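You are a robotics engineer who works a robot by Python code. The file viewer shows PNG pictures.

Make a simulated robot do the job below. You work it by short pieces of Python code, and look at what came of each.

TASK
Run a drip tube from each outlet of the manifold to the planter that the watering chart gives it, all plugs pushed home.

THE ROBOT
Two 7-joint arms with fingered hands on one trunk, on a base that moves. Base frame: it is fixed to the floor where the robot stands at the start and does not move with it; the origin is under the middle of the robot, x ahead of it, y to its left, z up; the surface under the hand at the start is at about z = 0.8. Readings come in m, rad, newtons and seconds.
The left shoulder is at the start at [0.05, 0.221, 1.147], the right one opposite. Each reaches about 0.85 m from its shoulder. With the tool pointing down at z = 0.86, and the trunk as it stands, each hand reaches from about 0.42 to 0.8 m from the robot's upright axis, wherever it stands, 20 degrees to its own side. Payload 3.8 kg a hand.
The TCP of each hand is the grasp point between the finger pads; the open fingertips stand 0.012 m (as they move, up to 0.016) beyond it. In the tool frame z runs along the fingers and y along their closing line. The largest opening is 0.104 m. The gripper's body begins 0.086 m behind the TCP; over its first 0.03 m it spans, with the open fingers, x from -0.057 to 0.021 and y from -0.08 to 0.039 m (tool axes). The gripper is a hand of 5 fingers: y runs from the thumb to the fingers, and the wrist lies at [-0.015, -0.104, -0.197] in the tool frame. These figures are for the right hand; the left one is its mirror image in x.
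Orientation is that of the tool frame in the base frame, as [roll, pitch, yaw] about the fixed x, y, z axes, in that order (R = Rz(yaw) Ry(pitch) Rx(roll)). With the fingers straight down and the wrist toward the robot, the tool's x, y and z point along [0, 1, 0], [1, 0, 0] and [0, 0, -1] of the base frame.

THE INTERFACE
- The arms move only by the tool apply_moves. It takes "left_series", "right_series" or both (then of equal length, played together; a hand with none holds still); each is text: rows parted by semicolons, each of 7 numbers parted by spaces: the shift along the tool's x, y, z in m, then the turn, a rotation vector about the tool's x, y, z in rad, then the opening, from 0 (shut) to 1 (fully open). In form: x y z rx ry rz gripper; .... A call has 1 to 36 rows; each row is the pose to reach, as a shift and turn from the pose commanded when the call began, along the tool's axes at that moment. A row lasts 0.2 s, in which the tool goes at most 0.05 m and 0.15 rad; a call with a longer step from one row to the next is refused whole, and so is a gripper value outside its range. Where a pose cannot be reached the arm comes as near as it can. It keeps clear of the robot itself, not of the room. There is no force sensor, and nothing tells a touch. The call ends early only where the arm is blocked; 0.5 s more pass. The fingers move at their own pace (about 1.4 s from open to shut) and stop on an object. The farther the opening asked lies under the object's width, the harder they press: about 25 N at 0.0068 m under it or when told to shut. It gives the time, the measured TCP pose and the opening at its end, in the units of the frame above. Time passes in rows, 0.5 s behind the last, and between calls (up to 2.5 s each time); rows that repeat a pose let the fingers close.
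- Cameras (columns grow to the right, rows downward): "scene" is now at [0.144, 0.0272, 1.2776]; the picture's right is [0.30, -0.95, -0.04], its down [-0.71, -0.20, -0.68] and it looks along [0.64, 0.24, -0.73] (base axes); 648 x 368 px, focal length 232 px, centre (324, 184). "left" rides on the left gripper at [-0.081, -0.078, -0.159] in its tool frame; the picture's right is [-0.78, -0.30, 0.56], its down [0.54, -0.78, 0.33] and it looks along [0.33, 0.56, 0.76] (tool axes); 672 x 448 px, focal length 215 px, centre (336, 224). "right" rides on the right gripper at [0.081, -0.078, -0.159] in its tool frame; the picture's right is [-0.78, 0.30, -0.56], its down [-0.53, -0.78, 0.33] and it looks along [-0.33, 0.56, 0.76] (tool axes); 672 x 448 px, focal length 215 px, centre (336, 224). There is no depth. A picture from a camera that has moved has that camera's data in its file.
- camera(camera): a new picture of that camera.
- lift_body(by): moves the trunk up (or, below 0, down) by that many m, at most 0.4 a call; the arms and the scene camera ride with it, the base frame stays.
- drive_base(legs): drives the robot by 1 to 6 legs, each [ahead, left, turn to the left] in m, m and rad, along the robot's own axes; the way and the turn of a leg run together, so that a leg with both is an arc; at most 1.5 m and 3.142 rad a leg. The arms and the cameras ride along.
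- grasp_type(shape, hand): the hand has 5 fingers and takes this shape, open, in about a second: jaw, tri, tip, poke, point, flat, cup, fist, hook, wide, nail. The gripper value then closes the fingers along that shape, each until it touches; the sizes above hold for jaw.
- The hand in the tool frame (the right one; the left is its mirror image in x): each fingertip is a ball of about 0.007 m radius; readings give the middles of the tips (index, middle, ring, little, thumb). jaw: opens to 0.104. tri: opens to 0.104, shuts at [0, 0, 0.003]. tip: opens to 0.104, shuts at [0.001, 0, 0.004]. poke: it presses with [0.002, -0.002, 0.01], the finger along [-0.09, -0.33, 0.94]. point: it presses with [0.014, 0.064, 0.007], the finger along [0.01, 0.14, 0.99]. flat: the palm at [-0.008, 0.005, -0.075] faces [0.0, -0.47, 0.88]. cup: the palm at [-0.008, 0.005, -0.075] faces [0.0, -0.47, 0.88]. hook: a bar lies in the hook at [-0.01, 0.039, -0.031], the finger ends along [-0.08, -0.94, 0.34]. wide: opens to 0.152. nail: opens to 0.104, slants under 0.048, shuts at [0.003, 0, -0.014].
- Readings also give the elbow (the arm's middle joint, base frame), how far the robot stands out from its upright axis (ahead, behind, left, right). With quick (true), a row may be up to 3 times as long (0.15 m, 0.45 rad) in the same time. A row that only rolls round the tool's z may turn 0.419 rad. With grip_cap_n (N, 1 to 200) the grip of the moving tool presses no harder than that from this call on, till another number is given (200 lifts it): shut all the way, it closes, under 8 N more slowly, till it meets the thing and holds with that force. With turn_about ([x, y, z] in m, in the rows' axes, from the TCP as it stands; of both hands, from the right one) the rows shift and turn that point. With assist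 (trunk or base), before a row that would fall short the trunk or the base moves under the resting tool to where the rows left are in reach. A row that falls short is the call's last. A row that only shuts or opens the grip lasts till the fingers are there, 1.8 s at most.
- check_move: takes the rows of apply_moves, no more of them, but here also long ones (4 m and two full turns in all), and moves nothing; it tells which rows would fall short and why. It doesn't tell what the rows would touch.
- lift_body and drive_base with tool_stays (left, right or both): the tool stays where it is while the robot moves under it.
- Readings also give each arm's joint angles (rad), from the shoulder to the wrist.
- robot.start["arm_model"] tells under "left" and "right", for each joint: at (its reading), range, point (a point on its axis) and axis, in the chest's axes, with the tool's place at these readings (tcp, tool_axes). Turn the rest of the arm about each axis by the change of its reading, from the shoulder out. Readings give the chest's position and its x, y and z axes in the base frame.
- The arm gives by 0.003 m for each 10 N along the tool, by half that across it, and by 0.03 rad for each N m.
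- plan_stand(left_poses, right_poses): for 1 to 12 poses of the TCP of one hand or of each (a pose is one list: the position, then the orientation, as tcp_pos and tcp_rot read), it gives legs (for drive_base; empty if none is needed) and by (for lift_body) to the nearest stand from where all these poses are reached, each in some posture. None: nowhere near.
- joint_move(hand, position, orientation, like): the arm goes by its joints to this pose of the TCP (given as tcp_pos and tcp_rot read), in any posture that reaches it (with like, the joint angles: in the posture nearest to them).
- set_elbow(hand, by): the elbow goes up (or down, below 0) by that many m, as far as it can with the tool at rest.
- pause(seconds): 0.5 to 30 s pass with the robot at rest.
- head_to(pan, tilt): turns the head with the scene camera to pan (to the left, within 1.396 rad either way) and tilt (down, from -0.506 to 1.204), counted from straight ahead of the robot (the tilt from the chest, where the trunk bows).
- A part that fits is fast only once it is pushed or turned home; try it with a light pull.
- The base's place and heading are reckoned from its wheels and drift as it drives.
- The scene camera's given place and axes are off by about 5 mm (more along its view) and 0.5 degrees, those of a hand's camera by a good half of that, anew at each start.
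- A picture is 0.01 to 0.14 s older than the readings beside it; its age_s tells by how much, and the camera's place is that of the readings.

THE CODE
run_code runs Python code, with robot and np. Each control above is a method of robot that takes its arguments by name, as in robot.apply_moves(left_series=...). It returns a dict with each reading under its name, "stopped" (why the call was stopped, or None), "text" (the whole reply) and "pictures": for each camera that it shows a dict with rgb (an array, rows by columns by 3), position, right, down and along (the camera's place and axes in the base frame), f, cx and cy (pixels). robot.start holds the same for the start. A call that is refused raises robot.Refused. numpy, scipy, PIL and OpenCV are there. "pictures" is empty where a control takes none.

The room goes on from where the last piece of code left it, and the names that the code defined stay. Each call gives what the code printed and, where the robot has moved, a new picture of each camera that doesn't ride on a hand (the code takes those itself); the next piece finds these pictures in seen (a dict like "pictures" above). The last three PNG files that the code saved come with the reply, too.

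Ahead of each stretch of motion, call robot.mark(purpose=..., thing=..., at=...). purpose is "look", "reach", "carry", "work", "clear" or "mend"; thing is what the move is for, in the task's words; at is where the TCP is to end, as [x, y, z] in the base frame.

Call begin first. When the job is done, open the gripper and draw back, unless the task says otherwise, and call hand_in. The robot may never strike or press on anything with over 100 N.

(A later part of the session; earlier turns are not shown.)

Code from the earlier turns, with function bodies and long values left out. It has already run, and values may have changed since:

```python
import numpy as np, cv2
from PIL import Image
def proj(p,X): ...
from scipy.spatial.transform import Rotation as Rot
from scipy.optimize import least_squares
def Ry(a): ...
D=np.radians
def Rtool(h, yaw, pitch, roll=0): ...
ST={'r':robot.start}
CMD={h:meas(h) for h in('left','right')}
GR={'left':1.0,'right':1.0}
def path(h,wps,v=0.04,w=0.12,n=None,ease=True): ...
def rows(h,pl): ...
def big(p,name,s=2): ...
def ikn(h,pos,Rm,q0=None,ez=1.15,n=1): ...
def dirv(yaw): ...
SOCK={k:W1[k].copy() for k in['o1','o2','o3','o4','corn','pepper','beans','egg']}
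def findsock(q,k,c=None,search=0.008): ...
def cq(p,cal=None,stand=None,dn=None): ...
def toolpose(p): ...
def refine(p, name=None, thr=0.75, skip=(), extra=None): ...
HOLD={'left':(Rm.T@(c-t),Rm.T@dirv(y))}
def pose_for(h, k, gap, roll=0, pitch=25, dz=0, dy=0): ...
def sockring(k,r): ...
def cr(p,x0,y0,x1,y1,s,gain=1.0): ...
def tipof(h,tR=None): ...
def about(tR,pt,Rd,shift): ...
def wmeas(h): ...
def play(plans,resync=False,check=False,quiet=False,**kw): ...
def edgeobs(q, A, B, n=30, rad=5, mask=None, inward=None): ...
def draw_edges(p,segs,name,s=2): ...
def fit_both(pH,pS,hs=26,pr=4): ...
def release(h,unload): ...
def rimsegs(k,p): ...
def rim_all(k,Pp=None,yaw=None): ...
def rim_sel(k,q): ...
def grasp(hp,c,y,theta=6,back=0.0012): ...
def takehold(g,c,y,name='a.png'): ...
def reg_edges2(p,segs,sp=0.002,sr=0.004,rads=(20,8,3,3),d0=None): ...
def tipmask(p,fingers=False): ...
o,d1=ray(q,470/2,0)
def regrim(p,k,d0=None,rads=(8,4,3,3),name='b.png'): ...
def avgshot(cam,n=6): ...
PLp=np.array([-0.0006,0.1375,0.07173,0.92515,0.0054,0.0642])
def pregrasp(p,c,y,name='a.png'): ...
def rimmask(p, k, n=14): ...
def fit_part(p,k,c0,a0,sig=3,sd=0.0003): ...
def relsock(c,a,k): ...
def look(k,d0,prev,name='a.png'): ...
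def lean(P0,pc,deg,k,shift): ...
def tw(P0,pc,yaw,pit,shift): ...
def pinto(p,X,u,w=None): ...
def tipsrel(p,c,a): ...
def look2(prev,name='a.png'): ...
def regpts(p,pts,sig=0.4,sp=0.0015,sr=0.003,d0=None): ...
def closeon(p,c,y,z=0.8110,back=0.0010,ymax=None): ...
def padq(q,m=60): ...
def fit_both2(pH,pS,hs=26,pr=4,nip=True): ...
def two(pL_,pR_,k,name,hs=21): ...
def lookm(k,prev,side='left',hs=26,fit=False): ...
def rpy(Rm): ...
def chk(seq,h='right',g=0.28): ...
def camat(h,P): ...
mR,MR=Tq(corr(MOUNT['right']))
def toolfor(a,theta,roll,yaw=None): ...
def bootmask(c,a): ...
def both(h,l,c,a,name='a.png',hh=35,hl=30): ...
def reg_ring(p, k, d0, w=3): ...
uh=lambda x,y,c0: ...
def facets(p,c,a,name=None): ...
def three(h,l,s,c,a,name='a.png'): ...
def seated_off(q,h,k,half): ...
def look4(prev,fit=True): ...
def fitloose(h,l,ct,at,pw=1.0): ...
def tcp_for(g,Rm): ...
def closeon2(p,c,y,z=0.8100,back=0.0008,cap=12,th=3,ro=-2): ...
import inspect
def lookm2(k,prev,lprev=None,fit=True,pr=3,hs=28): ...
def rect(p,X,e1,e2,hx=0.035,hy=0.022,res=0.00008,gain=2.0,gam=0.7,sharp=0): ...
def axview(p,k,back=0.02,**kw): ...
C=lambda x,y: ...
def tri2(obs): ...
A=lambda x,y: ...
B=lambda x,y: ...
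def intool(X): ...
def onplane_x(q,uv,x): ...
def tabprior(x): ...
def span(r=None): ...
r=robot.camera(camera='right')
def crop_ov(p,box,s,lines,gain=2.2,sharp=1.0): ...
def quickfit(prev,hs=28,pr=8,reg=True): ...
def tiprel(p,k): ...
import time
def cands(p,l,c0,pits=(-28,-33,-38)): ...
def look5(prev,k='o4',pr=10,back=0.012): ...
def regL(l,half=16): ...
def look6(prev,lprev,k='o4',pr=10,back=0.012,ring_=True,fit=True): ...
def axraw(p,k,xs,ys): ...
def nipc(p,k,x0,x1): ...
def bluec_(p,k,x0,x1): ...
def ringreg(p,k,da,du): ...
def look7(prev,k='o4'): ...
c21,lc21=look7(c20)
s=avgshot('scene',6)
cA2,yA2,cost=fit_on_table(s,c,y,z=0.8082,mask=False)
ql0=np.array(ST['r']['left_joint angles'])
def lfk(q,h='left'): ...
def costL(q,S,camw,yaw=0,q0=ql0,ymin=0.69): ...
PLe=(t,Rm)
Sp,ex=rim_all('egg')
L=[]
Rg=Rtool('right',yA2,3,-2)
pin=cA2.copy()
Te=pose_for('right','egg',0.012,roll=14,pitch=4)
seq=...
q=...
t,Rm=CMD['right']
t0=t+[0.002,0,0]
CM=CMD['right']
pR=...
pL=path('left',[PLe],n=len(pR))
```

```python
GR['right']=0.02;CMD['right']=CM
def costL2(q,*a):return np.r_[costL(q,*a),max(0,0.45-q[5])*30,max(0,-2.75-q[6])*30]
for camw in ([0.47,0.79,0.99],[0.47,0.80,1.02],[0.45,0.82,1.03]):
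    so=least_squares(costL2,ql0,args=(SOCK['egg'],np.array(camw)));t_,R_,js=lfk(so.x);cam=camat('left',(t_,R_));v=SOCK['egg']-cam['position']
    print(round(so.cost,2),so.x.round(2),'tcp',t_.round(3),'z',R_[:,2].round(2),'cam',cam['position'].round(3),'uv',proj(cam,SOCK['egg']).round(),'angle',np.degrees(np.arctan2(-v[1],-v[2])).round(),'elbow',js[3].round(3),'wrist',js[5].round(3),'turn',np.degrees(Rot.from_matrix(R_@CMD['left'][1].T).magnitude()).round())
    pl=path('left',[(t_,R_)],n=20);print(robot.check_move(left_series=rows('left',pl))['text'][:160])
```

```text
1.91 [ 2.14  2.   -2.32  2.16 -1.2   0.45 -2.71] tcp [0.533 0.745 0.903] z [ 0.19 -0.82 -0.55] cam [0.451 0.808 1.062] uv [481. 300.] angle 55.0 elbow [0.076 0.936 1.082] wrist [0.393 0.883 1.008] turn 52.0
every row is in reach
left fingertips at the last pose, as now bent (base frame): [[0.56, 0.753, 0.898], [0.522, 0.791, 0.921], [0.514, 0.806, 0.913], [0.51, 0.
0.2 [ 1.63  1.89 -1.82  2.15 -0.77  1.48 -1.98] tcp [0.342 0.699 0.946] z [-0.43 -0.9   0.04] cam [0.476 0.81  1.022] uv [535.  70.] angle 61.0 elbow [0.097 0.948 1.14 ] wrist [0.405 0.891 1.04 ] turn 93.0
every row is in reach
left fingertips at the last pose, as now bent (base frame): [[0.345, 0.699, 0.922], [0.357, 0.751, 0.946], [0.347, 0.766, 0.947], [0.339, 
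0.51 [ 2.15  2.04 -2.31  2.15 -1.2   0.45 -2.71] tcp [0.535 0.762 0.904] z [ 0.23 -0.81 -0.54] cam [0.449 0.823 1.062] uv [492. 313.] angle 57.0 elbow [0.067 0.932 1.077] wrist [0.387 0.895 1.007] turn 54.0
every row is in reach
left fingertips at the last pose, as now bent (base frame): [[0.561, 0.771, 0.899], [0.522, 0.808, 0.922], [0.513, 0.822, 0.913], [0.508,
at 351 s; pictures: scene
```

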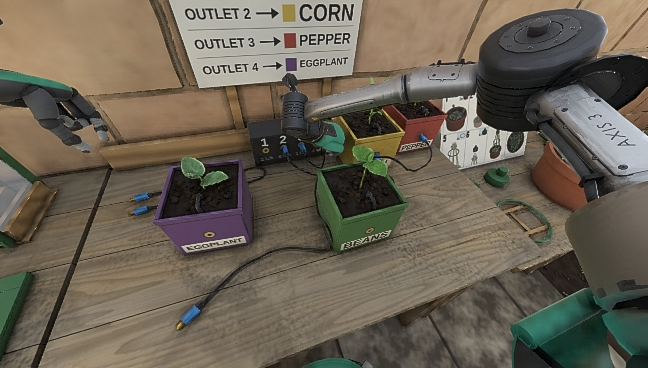

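```python
PLe=(t_,R_)
t,Rm=CMD['right'];t0=t+[0.002,0,0]
robot.mark(purpose='clear',thing='plug in outlet 4',at=[0.57,0.385,0.96])
pL=path('left',[PLe],n=len(pR))
play({'right':pR,'left':pL},check=True)
r=robot.grasp_type(shape='tri',hand='right');ST['r']=r;GR['right']=1.0
robot.mark(purpose='reach',thing='free plug of the tube from outlet 4',at=pin.tolist())
play({'right':path('right',[(np.array([0.46,0.515,0.91]),Rtool('right',110,3,-2),0.3),(pin+[0,0,0.022],Rg,0.26)],v=0.035,w=0.135)},check=True)
d1=avgshot('right',2);d1=avgshot('right',4);refine(d1);ld1=avgshot('left',6);refine(ld1);big(d1,'a.png');big(ld1,'b.png')
```

```text
right 14 rows; err mm [-4.6  0.5  1.6] deg [-0.15  0.27  0.09]
right t 353.8 stopped None pos [0.5685 0.3908 0.9616] gap 0.0813 elbow [0.4128, 0.1078, 1.2622] q [2.201, 0.496, -1.981, 2.126, -1.885, 1.494, -0.922]
   tips [[-0.0001, 0.0488, 0.004], [-0.0086, -0.0046, -0.0471], [-0.025, -0.0064, -0.0544], [-0.036, -0.0084, -0.062], [-0.0004, -0.049, 0.0031]] chest [0.1251, 0.4417, 1.15] base [0.1126, 0.4406, 0.006]
left 14 rows; err mm [ 1.4 -1.2 -0.3] deg [-0.03  0.12 -0.03]
left t 353.8 stopped None pos [0.5394 0.7659 0.9041] gap 0.0331 elbow [0.09, 0.9436, 1.1311] q [1.761, 1.911, -2.046, 2.121, -0.827, 0.305, -2.974]
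   tips [[-0.0007, 0.0239, 0.0041], [0.0096, -0.0043, -0.0468], [0.0244, -0.0071, -0.0562], [0.0361, -0.0083, -0.0619], [0.0005, -0.0231, 0.004]] chest [0.1251, 0.4417, 1.15] base [0.1126, 0.4406, 0.006]
right 12 rows; err mm [-0.9  0.5 -0.2] deg [-0.16  0.19 -0.07]
right t 357.6 stopped None pos [0.4301 0.5733 0.8366] gap 0.0271 elbow [0.4551, 0.2272, 1.1997] q [1.953, 0.07, -2.08, 2.154, -2.429, 1.047, -1.258]
   tips [[0.0074, 0.0183, 0.0028], [-0.0099, 0.0179, 0.0032], [-0.025, -0.0068, -0.0559], [-0.0361, -0.0083, -0.062], [-0.0004, -0.0182, 0.0016]] chest [0.1257, 0.442, 1.1513] base [0.1126, 0.4406, 0.006]
reg: no sockets
reg ['egg'] dn [ 0.2 -0.  -0.1 -0.   1.  -0.4] res px [ 0.05 -0.01]
at 358 s; pictures: scene, a.png, b.png
```

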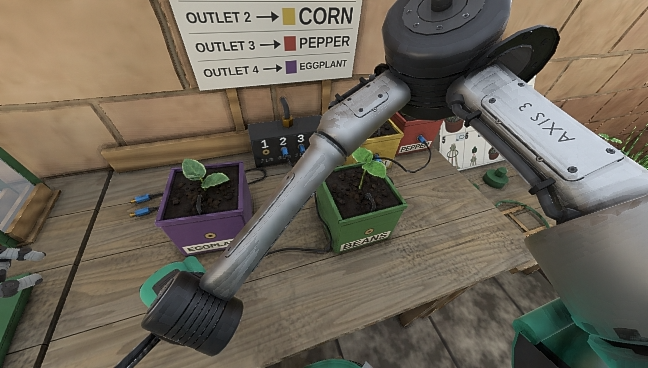

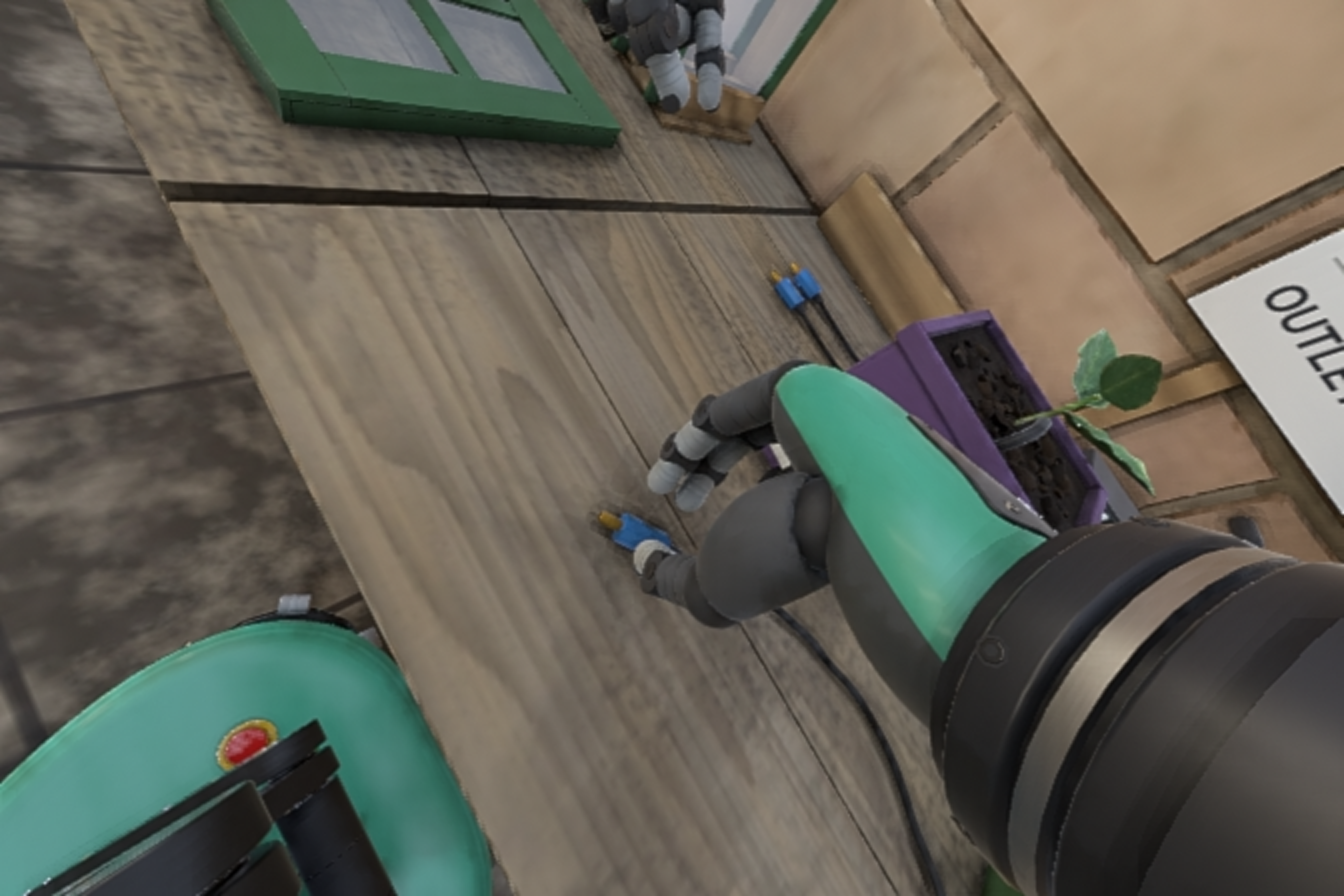

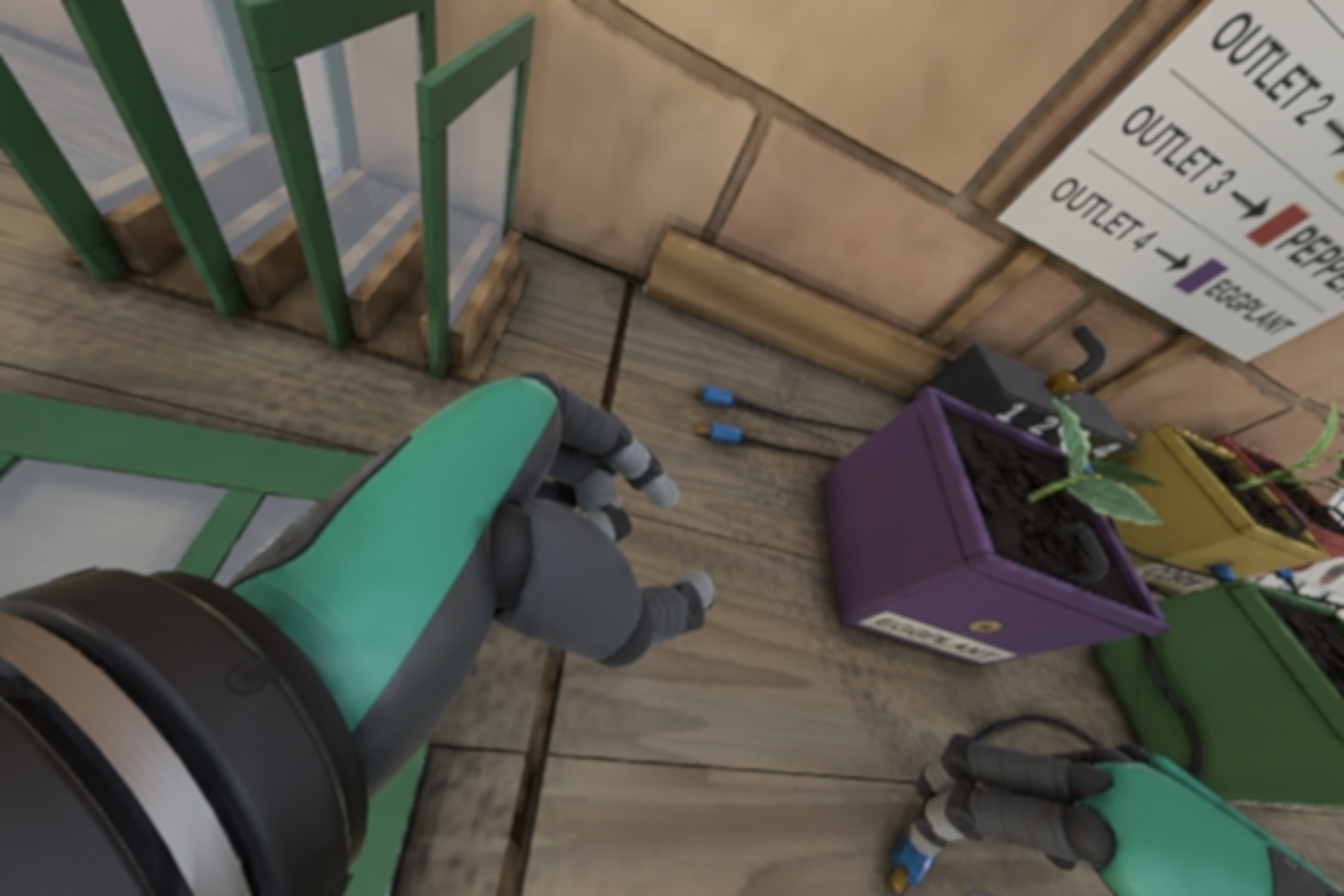

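```python
d1['dn']=np.zeros(6);c,y=pregrasp(d1,cA2,yA2,name='b.png');CMD['right']=toolpose(d1)
Rg=Rtool('right',y,3,-2);pin=c-0.001*dirv(y);pin[2]=0.8148
play({'right':path('right',[(pin,Rg,0.25)],v=0.008)},check=True)
time.sleep(2.5)
d2=avgshot('right',2);d2=avgshot('right',4);d2['dn']=np.zeros(6);c,y=pregrasp(d2,c,y)
ld2=avgshot('left',8);refine(ld2);Image.fromarray(cr(ld2,420,390,520,448,10,1.4)).save('c.png')
```

```text
tcp [0.4235 0.5695 0.8386] read [0.4301, 0.5733, 0.8366] plug [0.4266 0.5661 0.8082] 123.2 11.4 rel (fwd,left) -4.5 -0.7 tool yaw 124.5 tips z [np.float64(0.8368), np.float64(0.8355), np.float64(0.8364)]
crop origin [269 220]
right 6 rows; err mm [ 1.7 -1.6 -0.8] deg [-0.07  0.18  0.18]
right t 359.3 stopped None pos [0.4321 0.5691 0.814 ] gap 0.0253 elbow [0.4609, 0.2216, 1.1697] q [1.859, 0.093, -2.094, 2.133, -2.505, 1.082, -1.269]
   tips [[0.0085, 0.0199, 0.0043], [-0.0087, 0.0196, 0.0036], [-0.0247, -0.0069, -0.055], [-0.0361, -0.0083, -0.062], [-0.0007, -0.0223, 0.0029]] chest [0.126, 0.4415, 1.1482] base [0.1126, 0.4406, 0.006]
tcp [0.4266 0.5651 0.8141] read [0.4321, 0.5691, 0.814] plug [0.4261 0.5676 0.8082] 125.6 21.1 rel (fwd,left) 2.3 -1.0 tool yaw 123.5 tips z [np.float64(0.8109), np.float64(0.8107), np.float64(0.8104)]
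crop origin [275 211]
reg ['egg'] dn [ 0.2 -0.  -0.2 -0.1  1.3 -0.4] res px [ 0.05 -0.01]
at 359 s; pictures: scene, b.png, a.png, c.png
```

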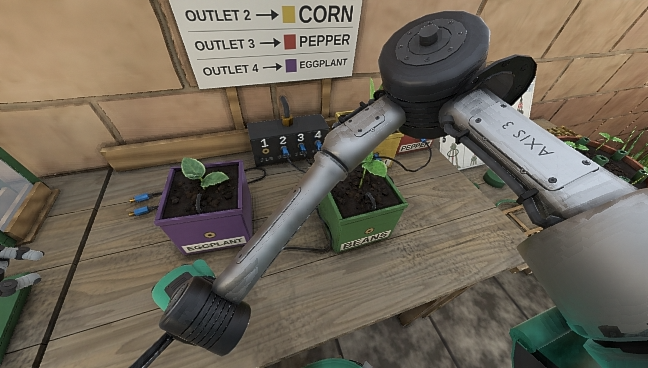

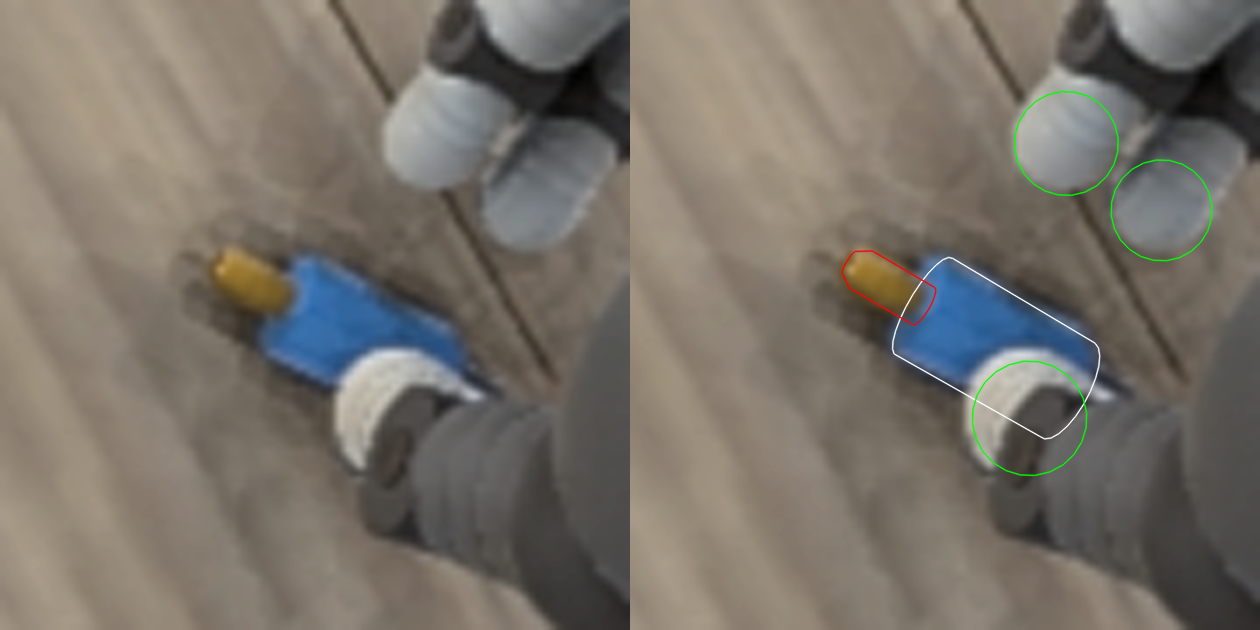

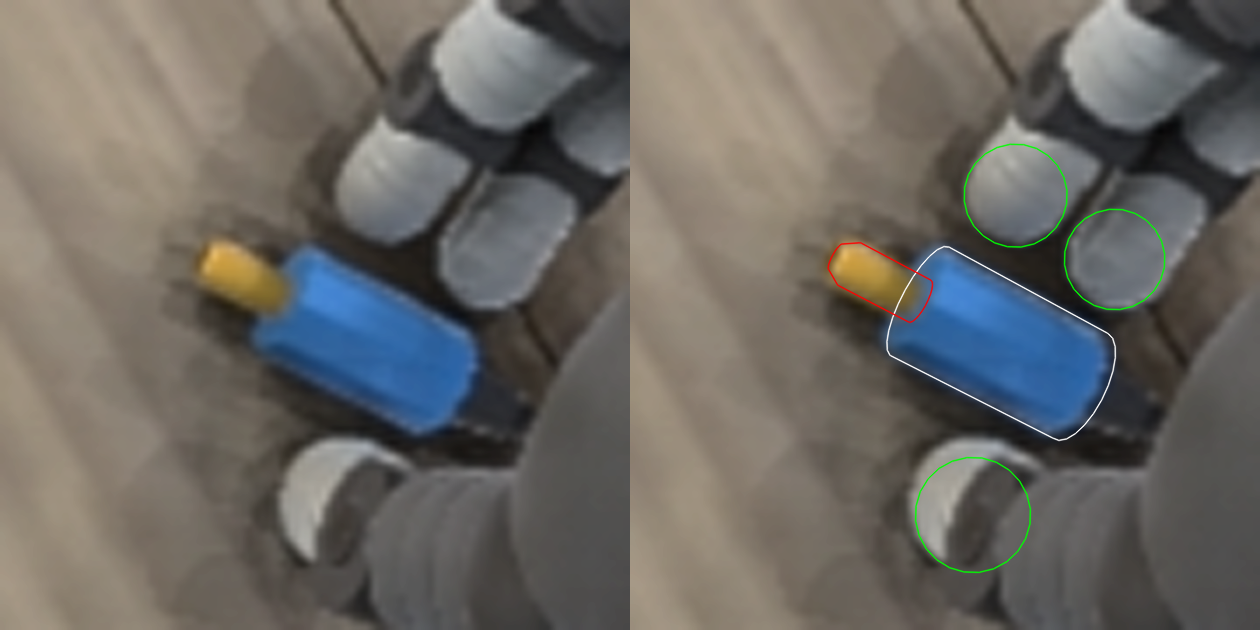

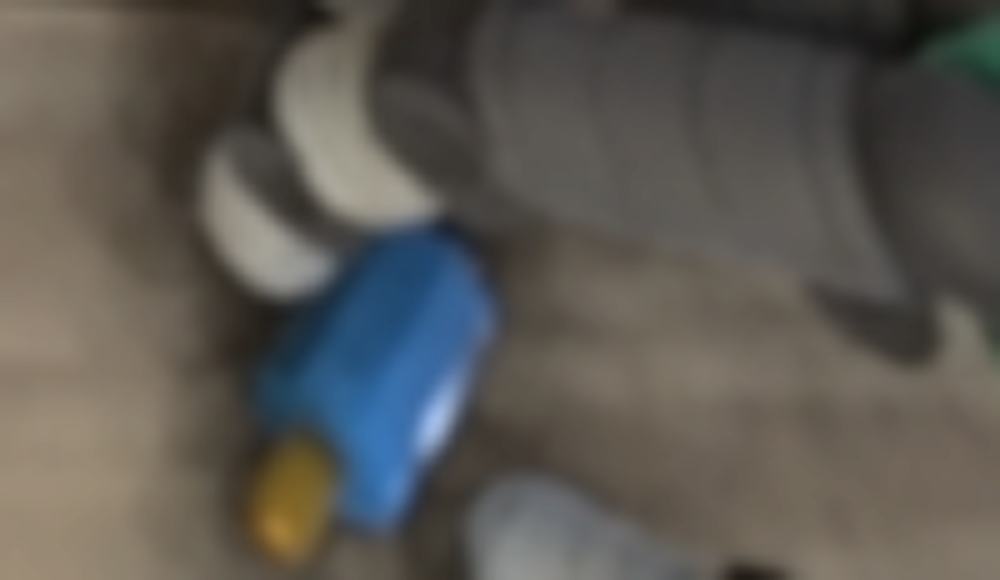

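```python
g1=closeon2(d2,c,y,z=0.8100,back=0.0010,cap=4)
time.sleep(3)
g1=avgshot('right',4);g1['dn']=np.zeros(6);c,y=pregrasp(g1,c,y)
lg1=avgshot('left',8);lg1['dn']=ld2['dn'].copy();Image.fromarray(cr(lg1,420,390,520,448,10,1.4)).save('c.png')
```

```text
right 4 rows; err mm [ 1.5 -1.4  1.3] deg [ 0.37  0.15 -0.06]
right t 360.9 stopped None pos [0.4314 0.5707 0.8113] gap 0.0171 elbow [0.4611, 0.2094, 1.1578] q [1.801, 0.131, -2.077, 2.131, -2.546, 1.075, -1.337]
   tips [[0.0075, 0.013, 0.0031], [-0.0086, 0.016, 0.0027], [-0.0255, -0.0056, -0.0626], [-0.0355, -0.0061, -0.0674], [-0.0001, -0.0129, 0.0016]] chest [0.1256, 0.4418, 1.1496] base [0.1126, 0.4406, 0.006]
tcp [0.4264 0.564  0.8128] read [0.4314, 0.5707, 0.8113] plug [0.4274 0.5653 0.8082] 127.8 22.3 rel (fwd,left) 0.4 -1.6 tool yaw 125.6 tips z [np.float64(0.8107), np.float64(0.8102), np.float64(0.8107)]
crop origin [278 211]
at 361 s; pictures: scene, a.png, c.png
```

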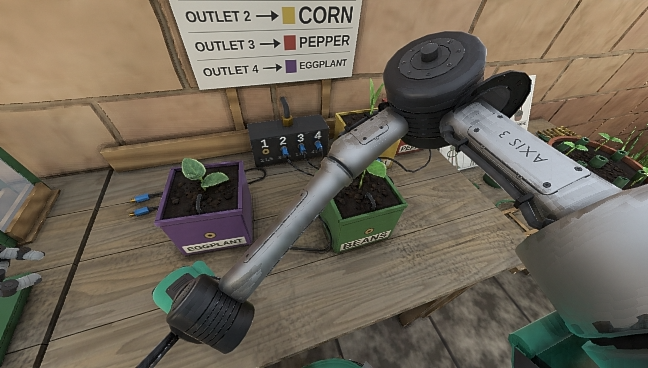

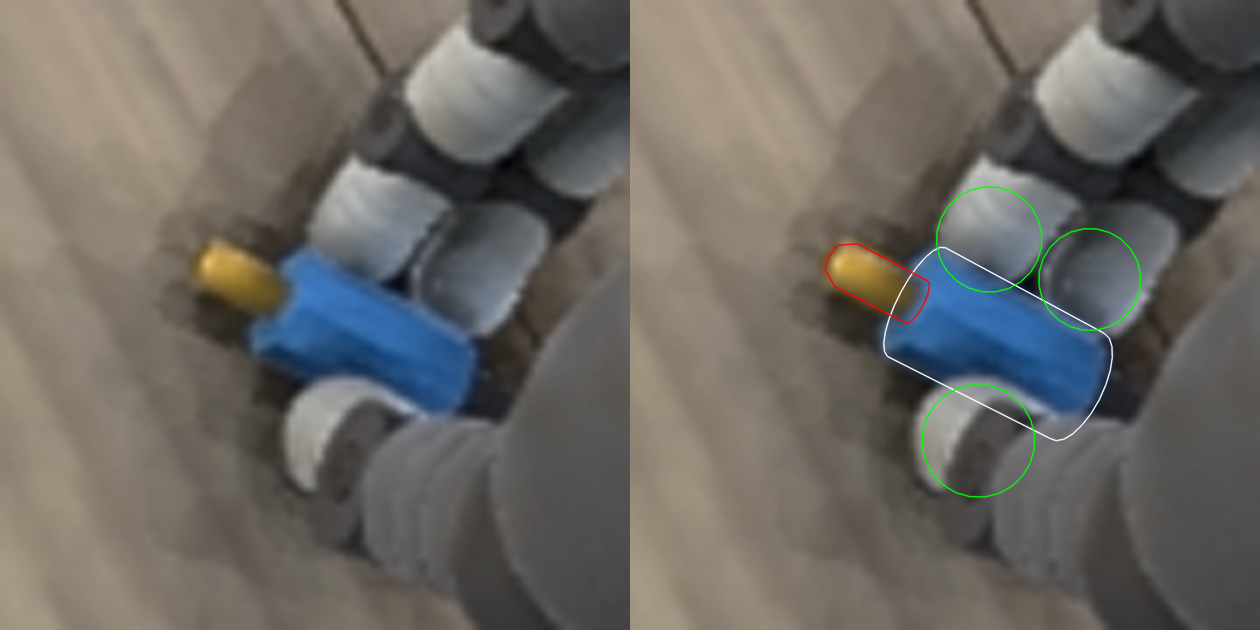

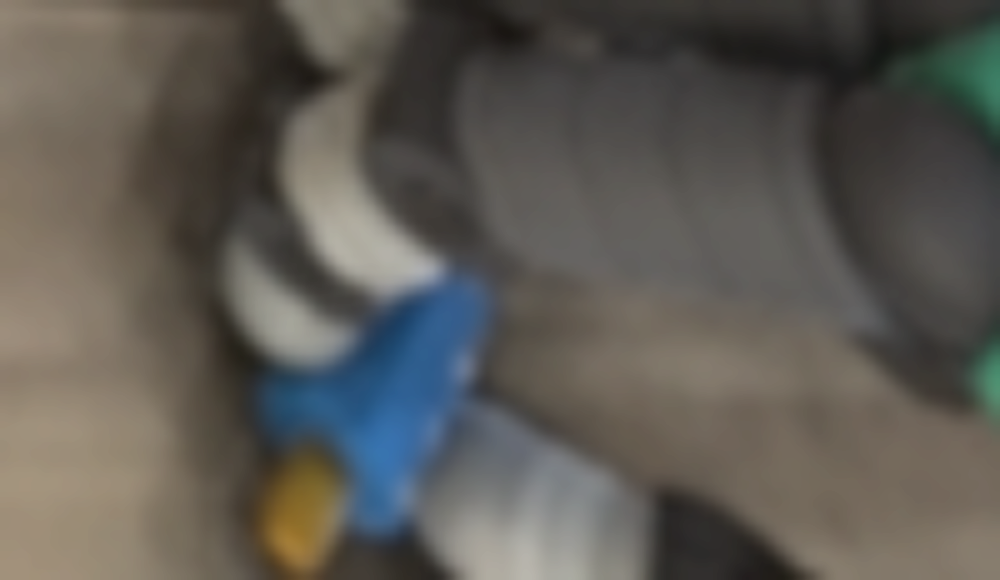

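```python
t,Rm=CMD['right']
HOLD['right']=(np.array([0.0014,0.0003,0.0023]),Rm.T@dirv(127.5));print(HOLD['right'])
Te=pose_for('right','egg',0.011,roll=14,pitch=4);tip=tipof('right',Te);Te=about(Te,tip,Ry(-D(1.5)),np.zeros(3))
robot.mark(purpose='carry',thing='plug of the tube from outlet 4 to the eggplant planter',at=Te[0].tolist())
pl=path('right',[(t+[0.001,-0.002,0.018],Rtool('right',120,3,-2)),(np.array([0.445,0.556,0.853]),Rtool('right',72,3,3)),(np.array([0.475,0.537,0.866]),Rtool('right',25,4,10)),Te],v=0.016,w=0.125)
play({'right':pl},check=True)
time.sleep(3.5)
def lookp(k,prev,lprev,fit=True,pr=6,back=0.015,ring_=True,hs=26,side='left'):
    p=avgshot('right',2);p=avgshot('right',5);l=avgshot(side,12);p['dn']=prev['dn'].copy();l['dn']=lprev['dn'].copy()
    for x in (p,l):
        o=findsock(cq(x),k) if ring_ else None
        if o is not None and o[1]>0.85:regpts(x,[(SOCK[k],o[0])],sig=0.15,d0=x['dn'].copy())
        else:print(x['cam'],'ring not used',None if o is None else round(o[1],2))
    if fit:fit_both2(p,l,hs=hs,pr=pr)
    print('fit',tiprel(p,k).round(1),'span',round(span(),4),'tcp',toolpose(p)[0].round(4))
    Image.fromarray(np.hstack([cr(x,290,228,360,288,10,1.5) for x in (prev,p)])).save('c.png')
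    Image.fromarray(np.vstack([axview(l,k,back=back,sharp=1.0,gain=1.7,hx=0.032,hy=0.016,res=0.00005),axview(p,k,back=back,gain=1.4,hx=0.032,hy=0.016,res=0.00005)])).save('b.png');two(p,l,k,'a.png',hs=hs);return p,l
e1,le1=lookp('egg',g1,lg1)
```

```text
(array([0.0014, 0.0003, 0.0023]), array([ 0.99813072, -0.0334634 ,  0.05113964]))
right 21 rows; err mm [ 0.  -1.5  1.7] deg [-0.19  0.23 -0.15]
right t 365.6 stopped None pos [0.5092 0.5266 0.8667] gap 0.0149 elbow [0.4575, 0.2609, 1.1354] q [1.691, -0.023, -1.726, 1.534, -1.597, 1.82, 0.141]
   tips [[0.0097, 0.0122, 0.0039], [-0.0096, 0.014, 0.0027], [-0.0255, -0.0056, -0.0626], [-0.0355, -0.0061, -0.0674], [0.001, -0.0128, 0.0022]] chest [0.1256, 0.4421, 1.1497] base [0.1126, 0.4406, 0.006]
right ring not used None
left ring not used 0.8
hold [-0.001   0.0002  0.0048] [ 0.996 -0.05   0.07 ] cost 115.5
fit [-11.   -0.4  -0.5   0.9   0.6] span 0.025 tcp [0.508  0.521  0.8675]
left perp [-0.046 -0.555  0.831]
right perp [-0.08  -0.979  0.187]
tip rel socket mm: along -11.0 left -0.4 up -0.5 yaw 0.9 pitch 0.6
at 366 s; pictures: scene, c.png, b.png, a.png
```

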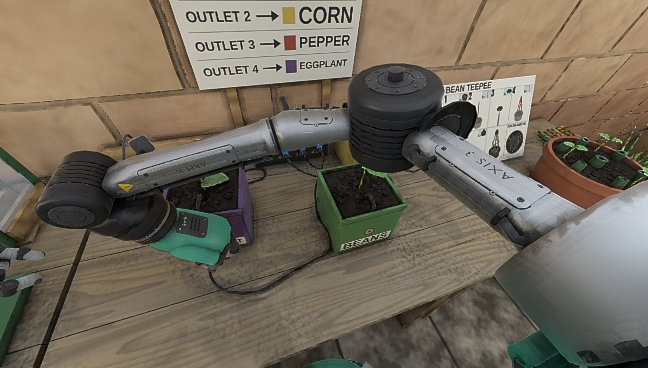

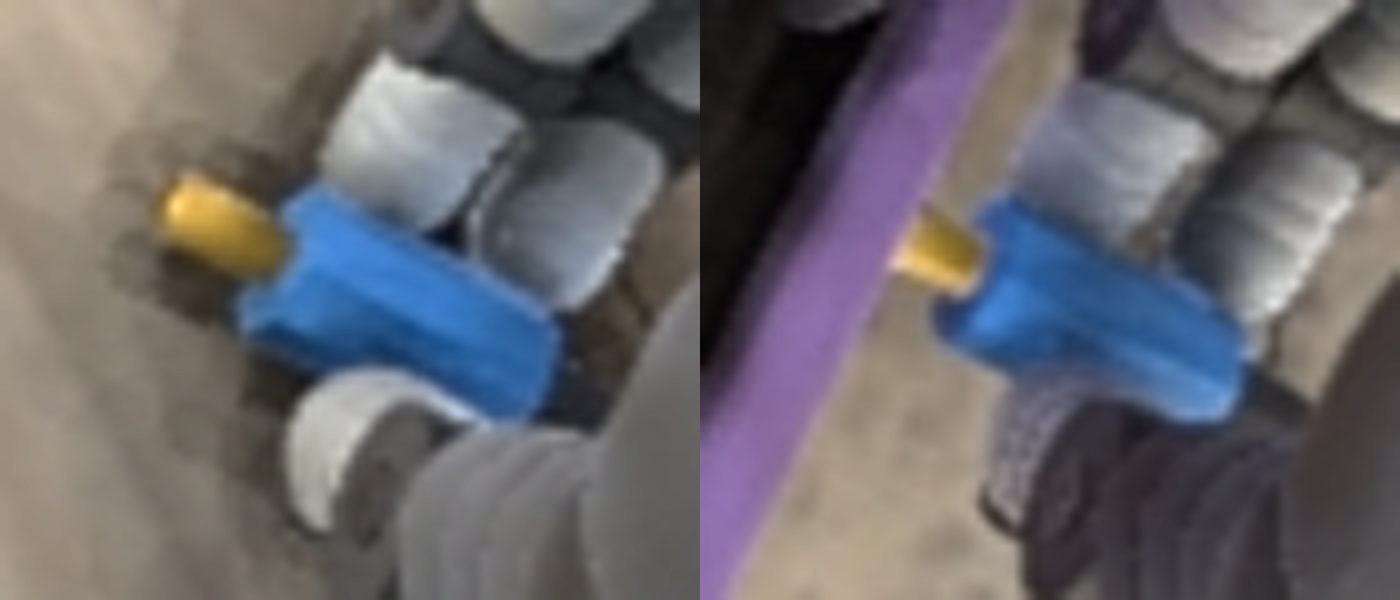

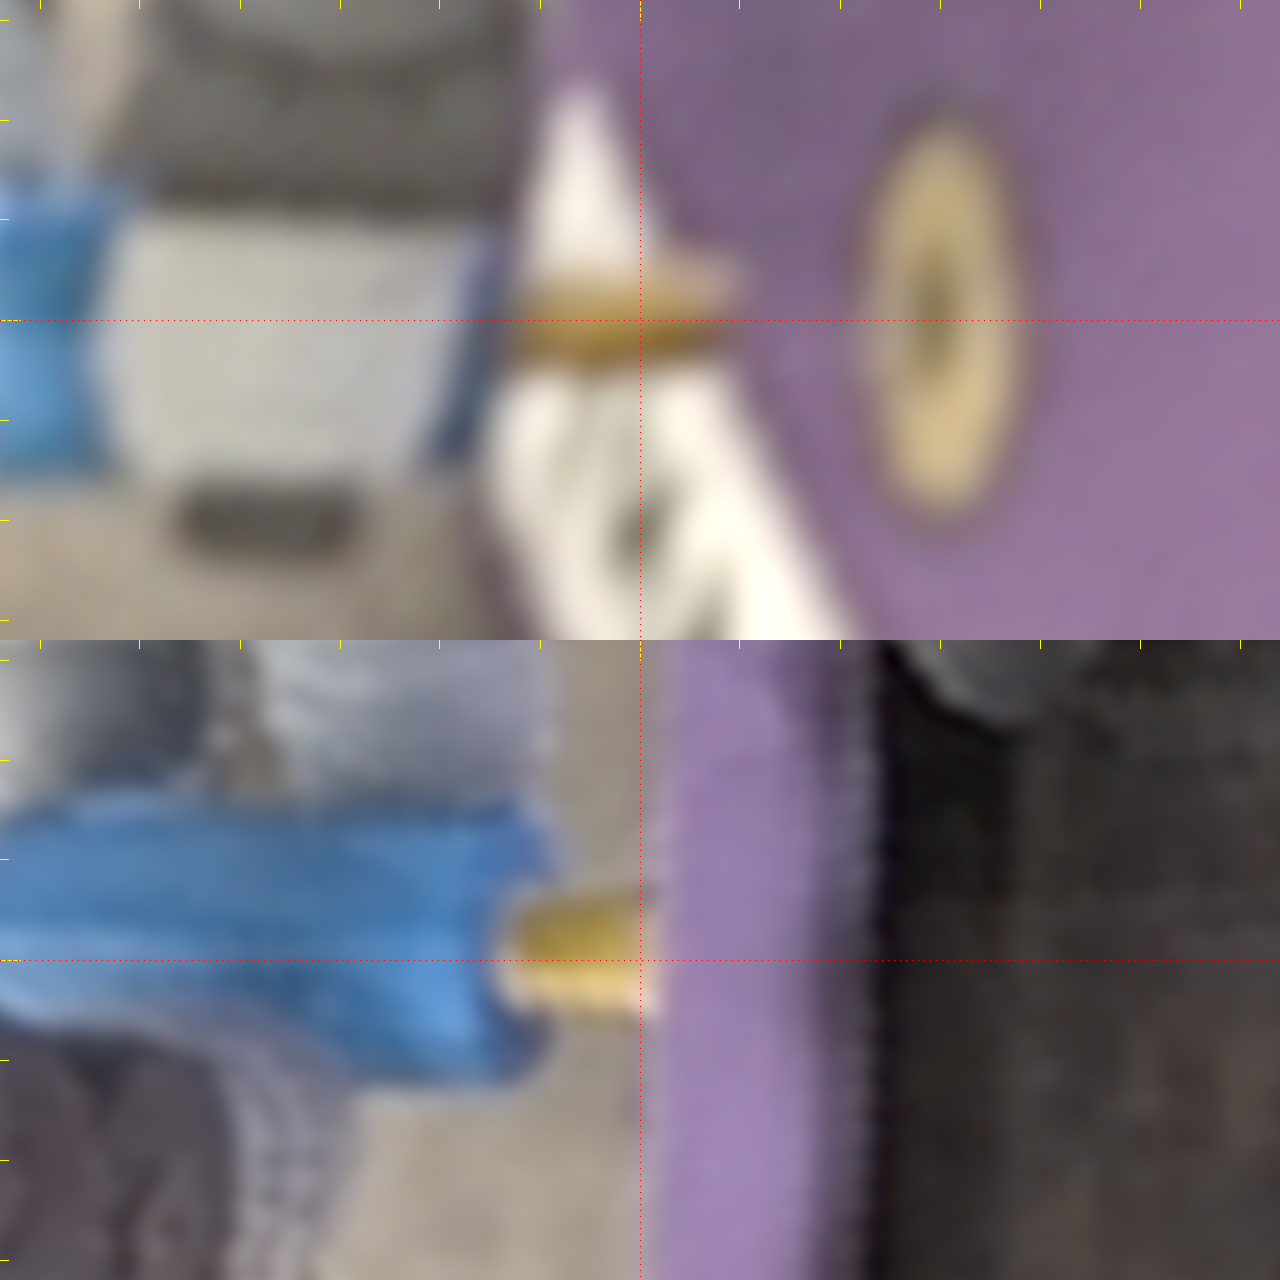

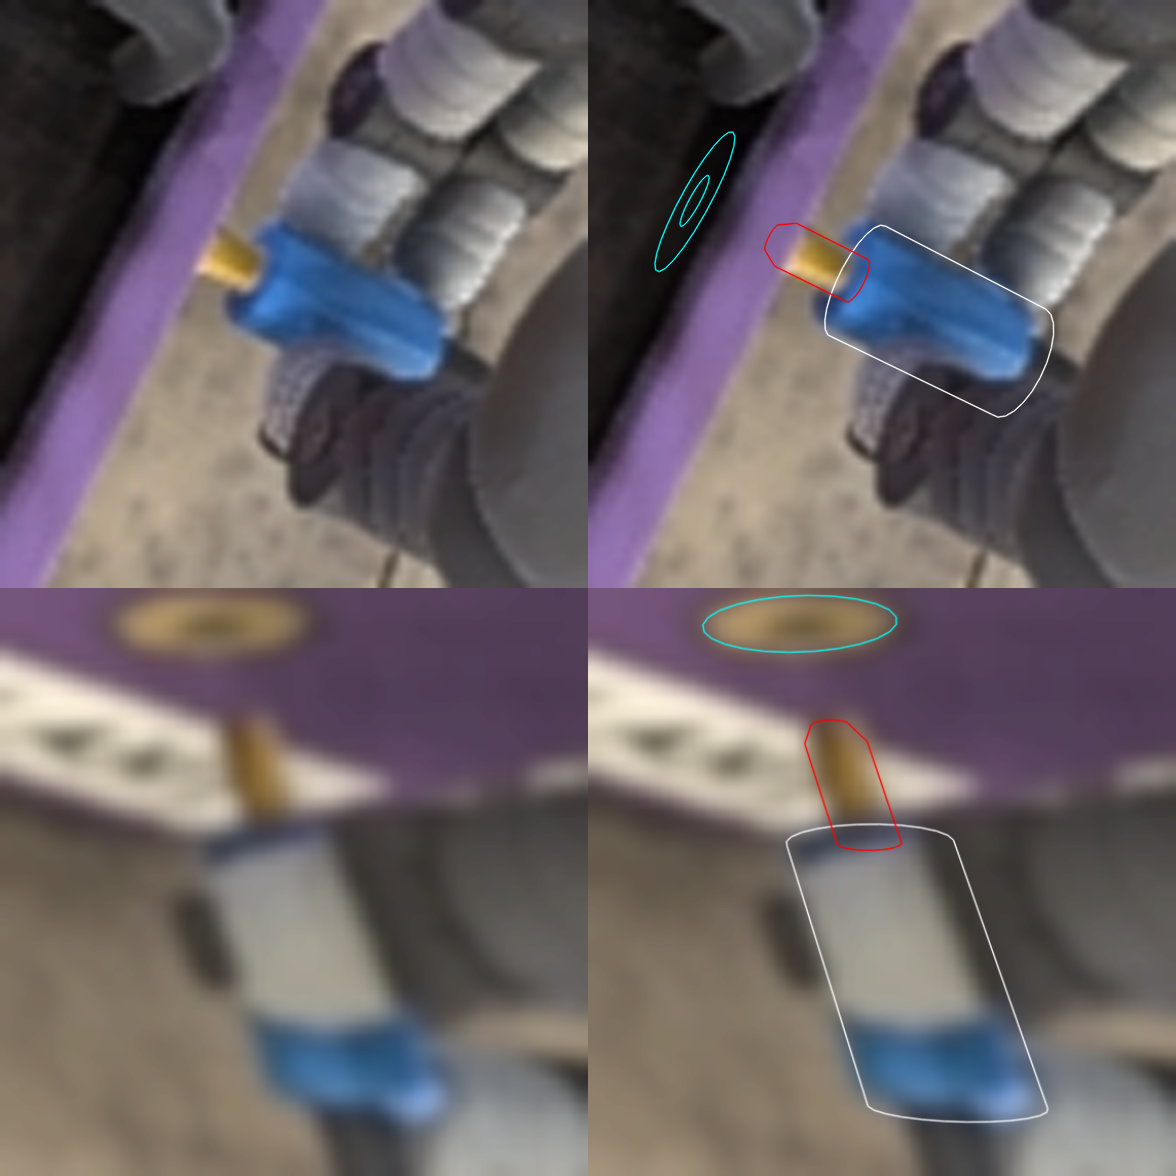

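```python
Sp,_=rim_all('egg');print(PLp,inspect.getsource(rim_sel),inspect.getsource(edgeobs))
draw_edges(e1,Sp,'a.png')
def segov(p,segs,box,s,gain=1.4):return crop_ov(p,box,s,[(np.linspace(a,b,20),(0,255,255)) for a,b in segs]+[(sockring('egg',0.0096),(255,0,0))],gain=gain,sharp=0.5)
Image.fromarray(segov(le1,Sp,(400,180,600,345),7)).save('b.png');Image.fromarray(segov(s,Sp,(145,150,265,265),11)).save('c.png')
```

```text
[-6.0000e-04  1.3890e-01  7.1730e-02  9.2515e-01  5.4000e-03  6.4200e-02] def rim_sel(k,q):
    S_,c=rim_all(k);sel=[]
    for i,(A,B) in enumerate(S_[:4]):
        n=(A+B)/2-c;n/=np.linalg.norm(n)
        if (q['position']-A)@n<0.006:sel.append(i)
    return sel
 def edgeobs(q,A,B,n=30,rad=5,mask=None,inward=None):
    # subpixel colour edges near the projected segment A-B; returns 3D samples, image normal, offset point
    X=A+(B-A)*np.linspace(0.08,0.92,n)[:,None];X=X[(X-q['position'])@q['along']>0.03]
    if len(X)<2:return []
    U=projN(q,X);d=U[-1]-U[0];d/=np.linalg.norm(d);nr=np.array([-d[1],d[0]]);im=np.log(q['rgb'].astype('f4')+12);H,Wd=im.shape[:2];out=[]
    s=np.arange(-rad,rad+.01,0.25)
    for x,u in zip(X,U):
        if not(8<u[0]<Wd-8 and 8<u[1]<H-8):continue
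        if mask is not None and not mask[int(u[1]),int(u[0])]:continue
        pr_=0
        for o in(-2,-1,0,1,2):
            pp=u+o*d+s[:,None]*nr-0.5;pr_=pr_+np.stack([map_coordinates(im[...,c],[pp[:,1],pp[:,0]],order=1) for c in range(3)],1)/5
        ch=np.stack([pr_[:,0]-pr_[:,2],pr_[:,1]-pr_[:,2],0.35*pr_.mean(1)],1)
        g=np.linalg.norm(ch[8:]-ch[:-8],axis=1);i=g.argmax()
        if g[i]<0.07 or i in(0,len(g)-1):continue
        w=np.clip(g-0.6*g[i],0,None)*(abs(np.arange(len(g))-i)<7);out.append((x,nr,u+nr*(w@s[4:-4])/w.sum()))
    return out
at 366 s; pictures: a.png, b.png, c.png
```

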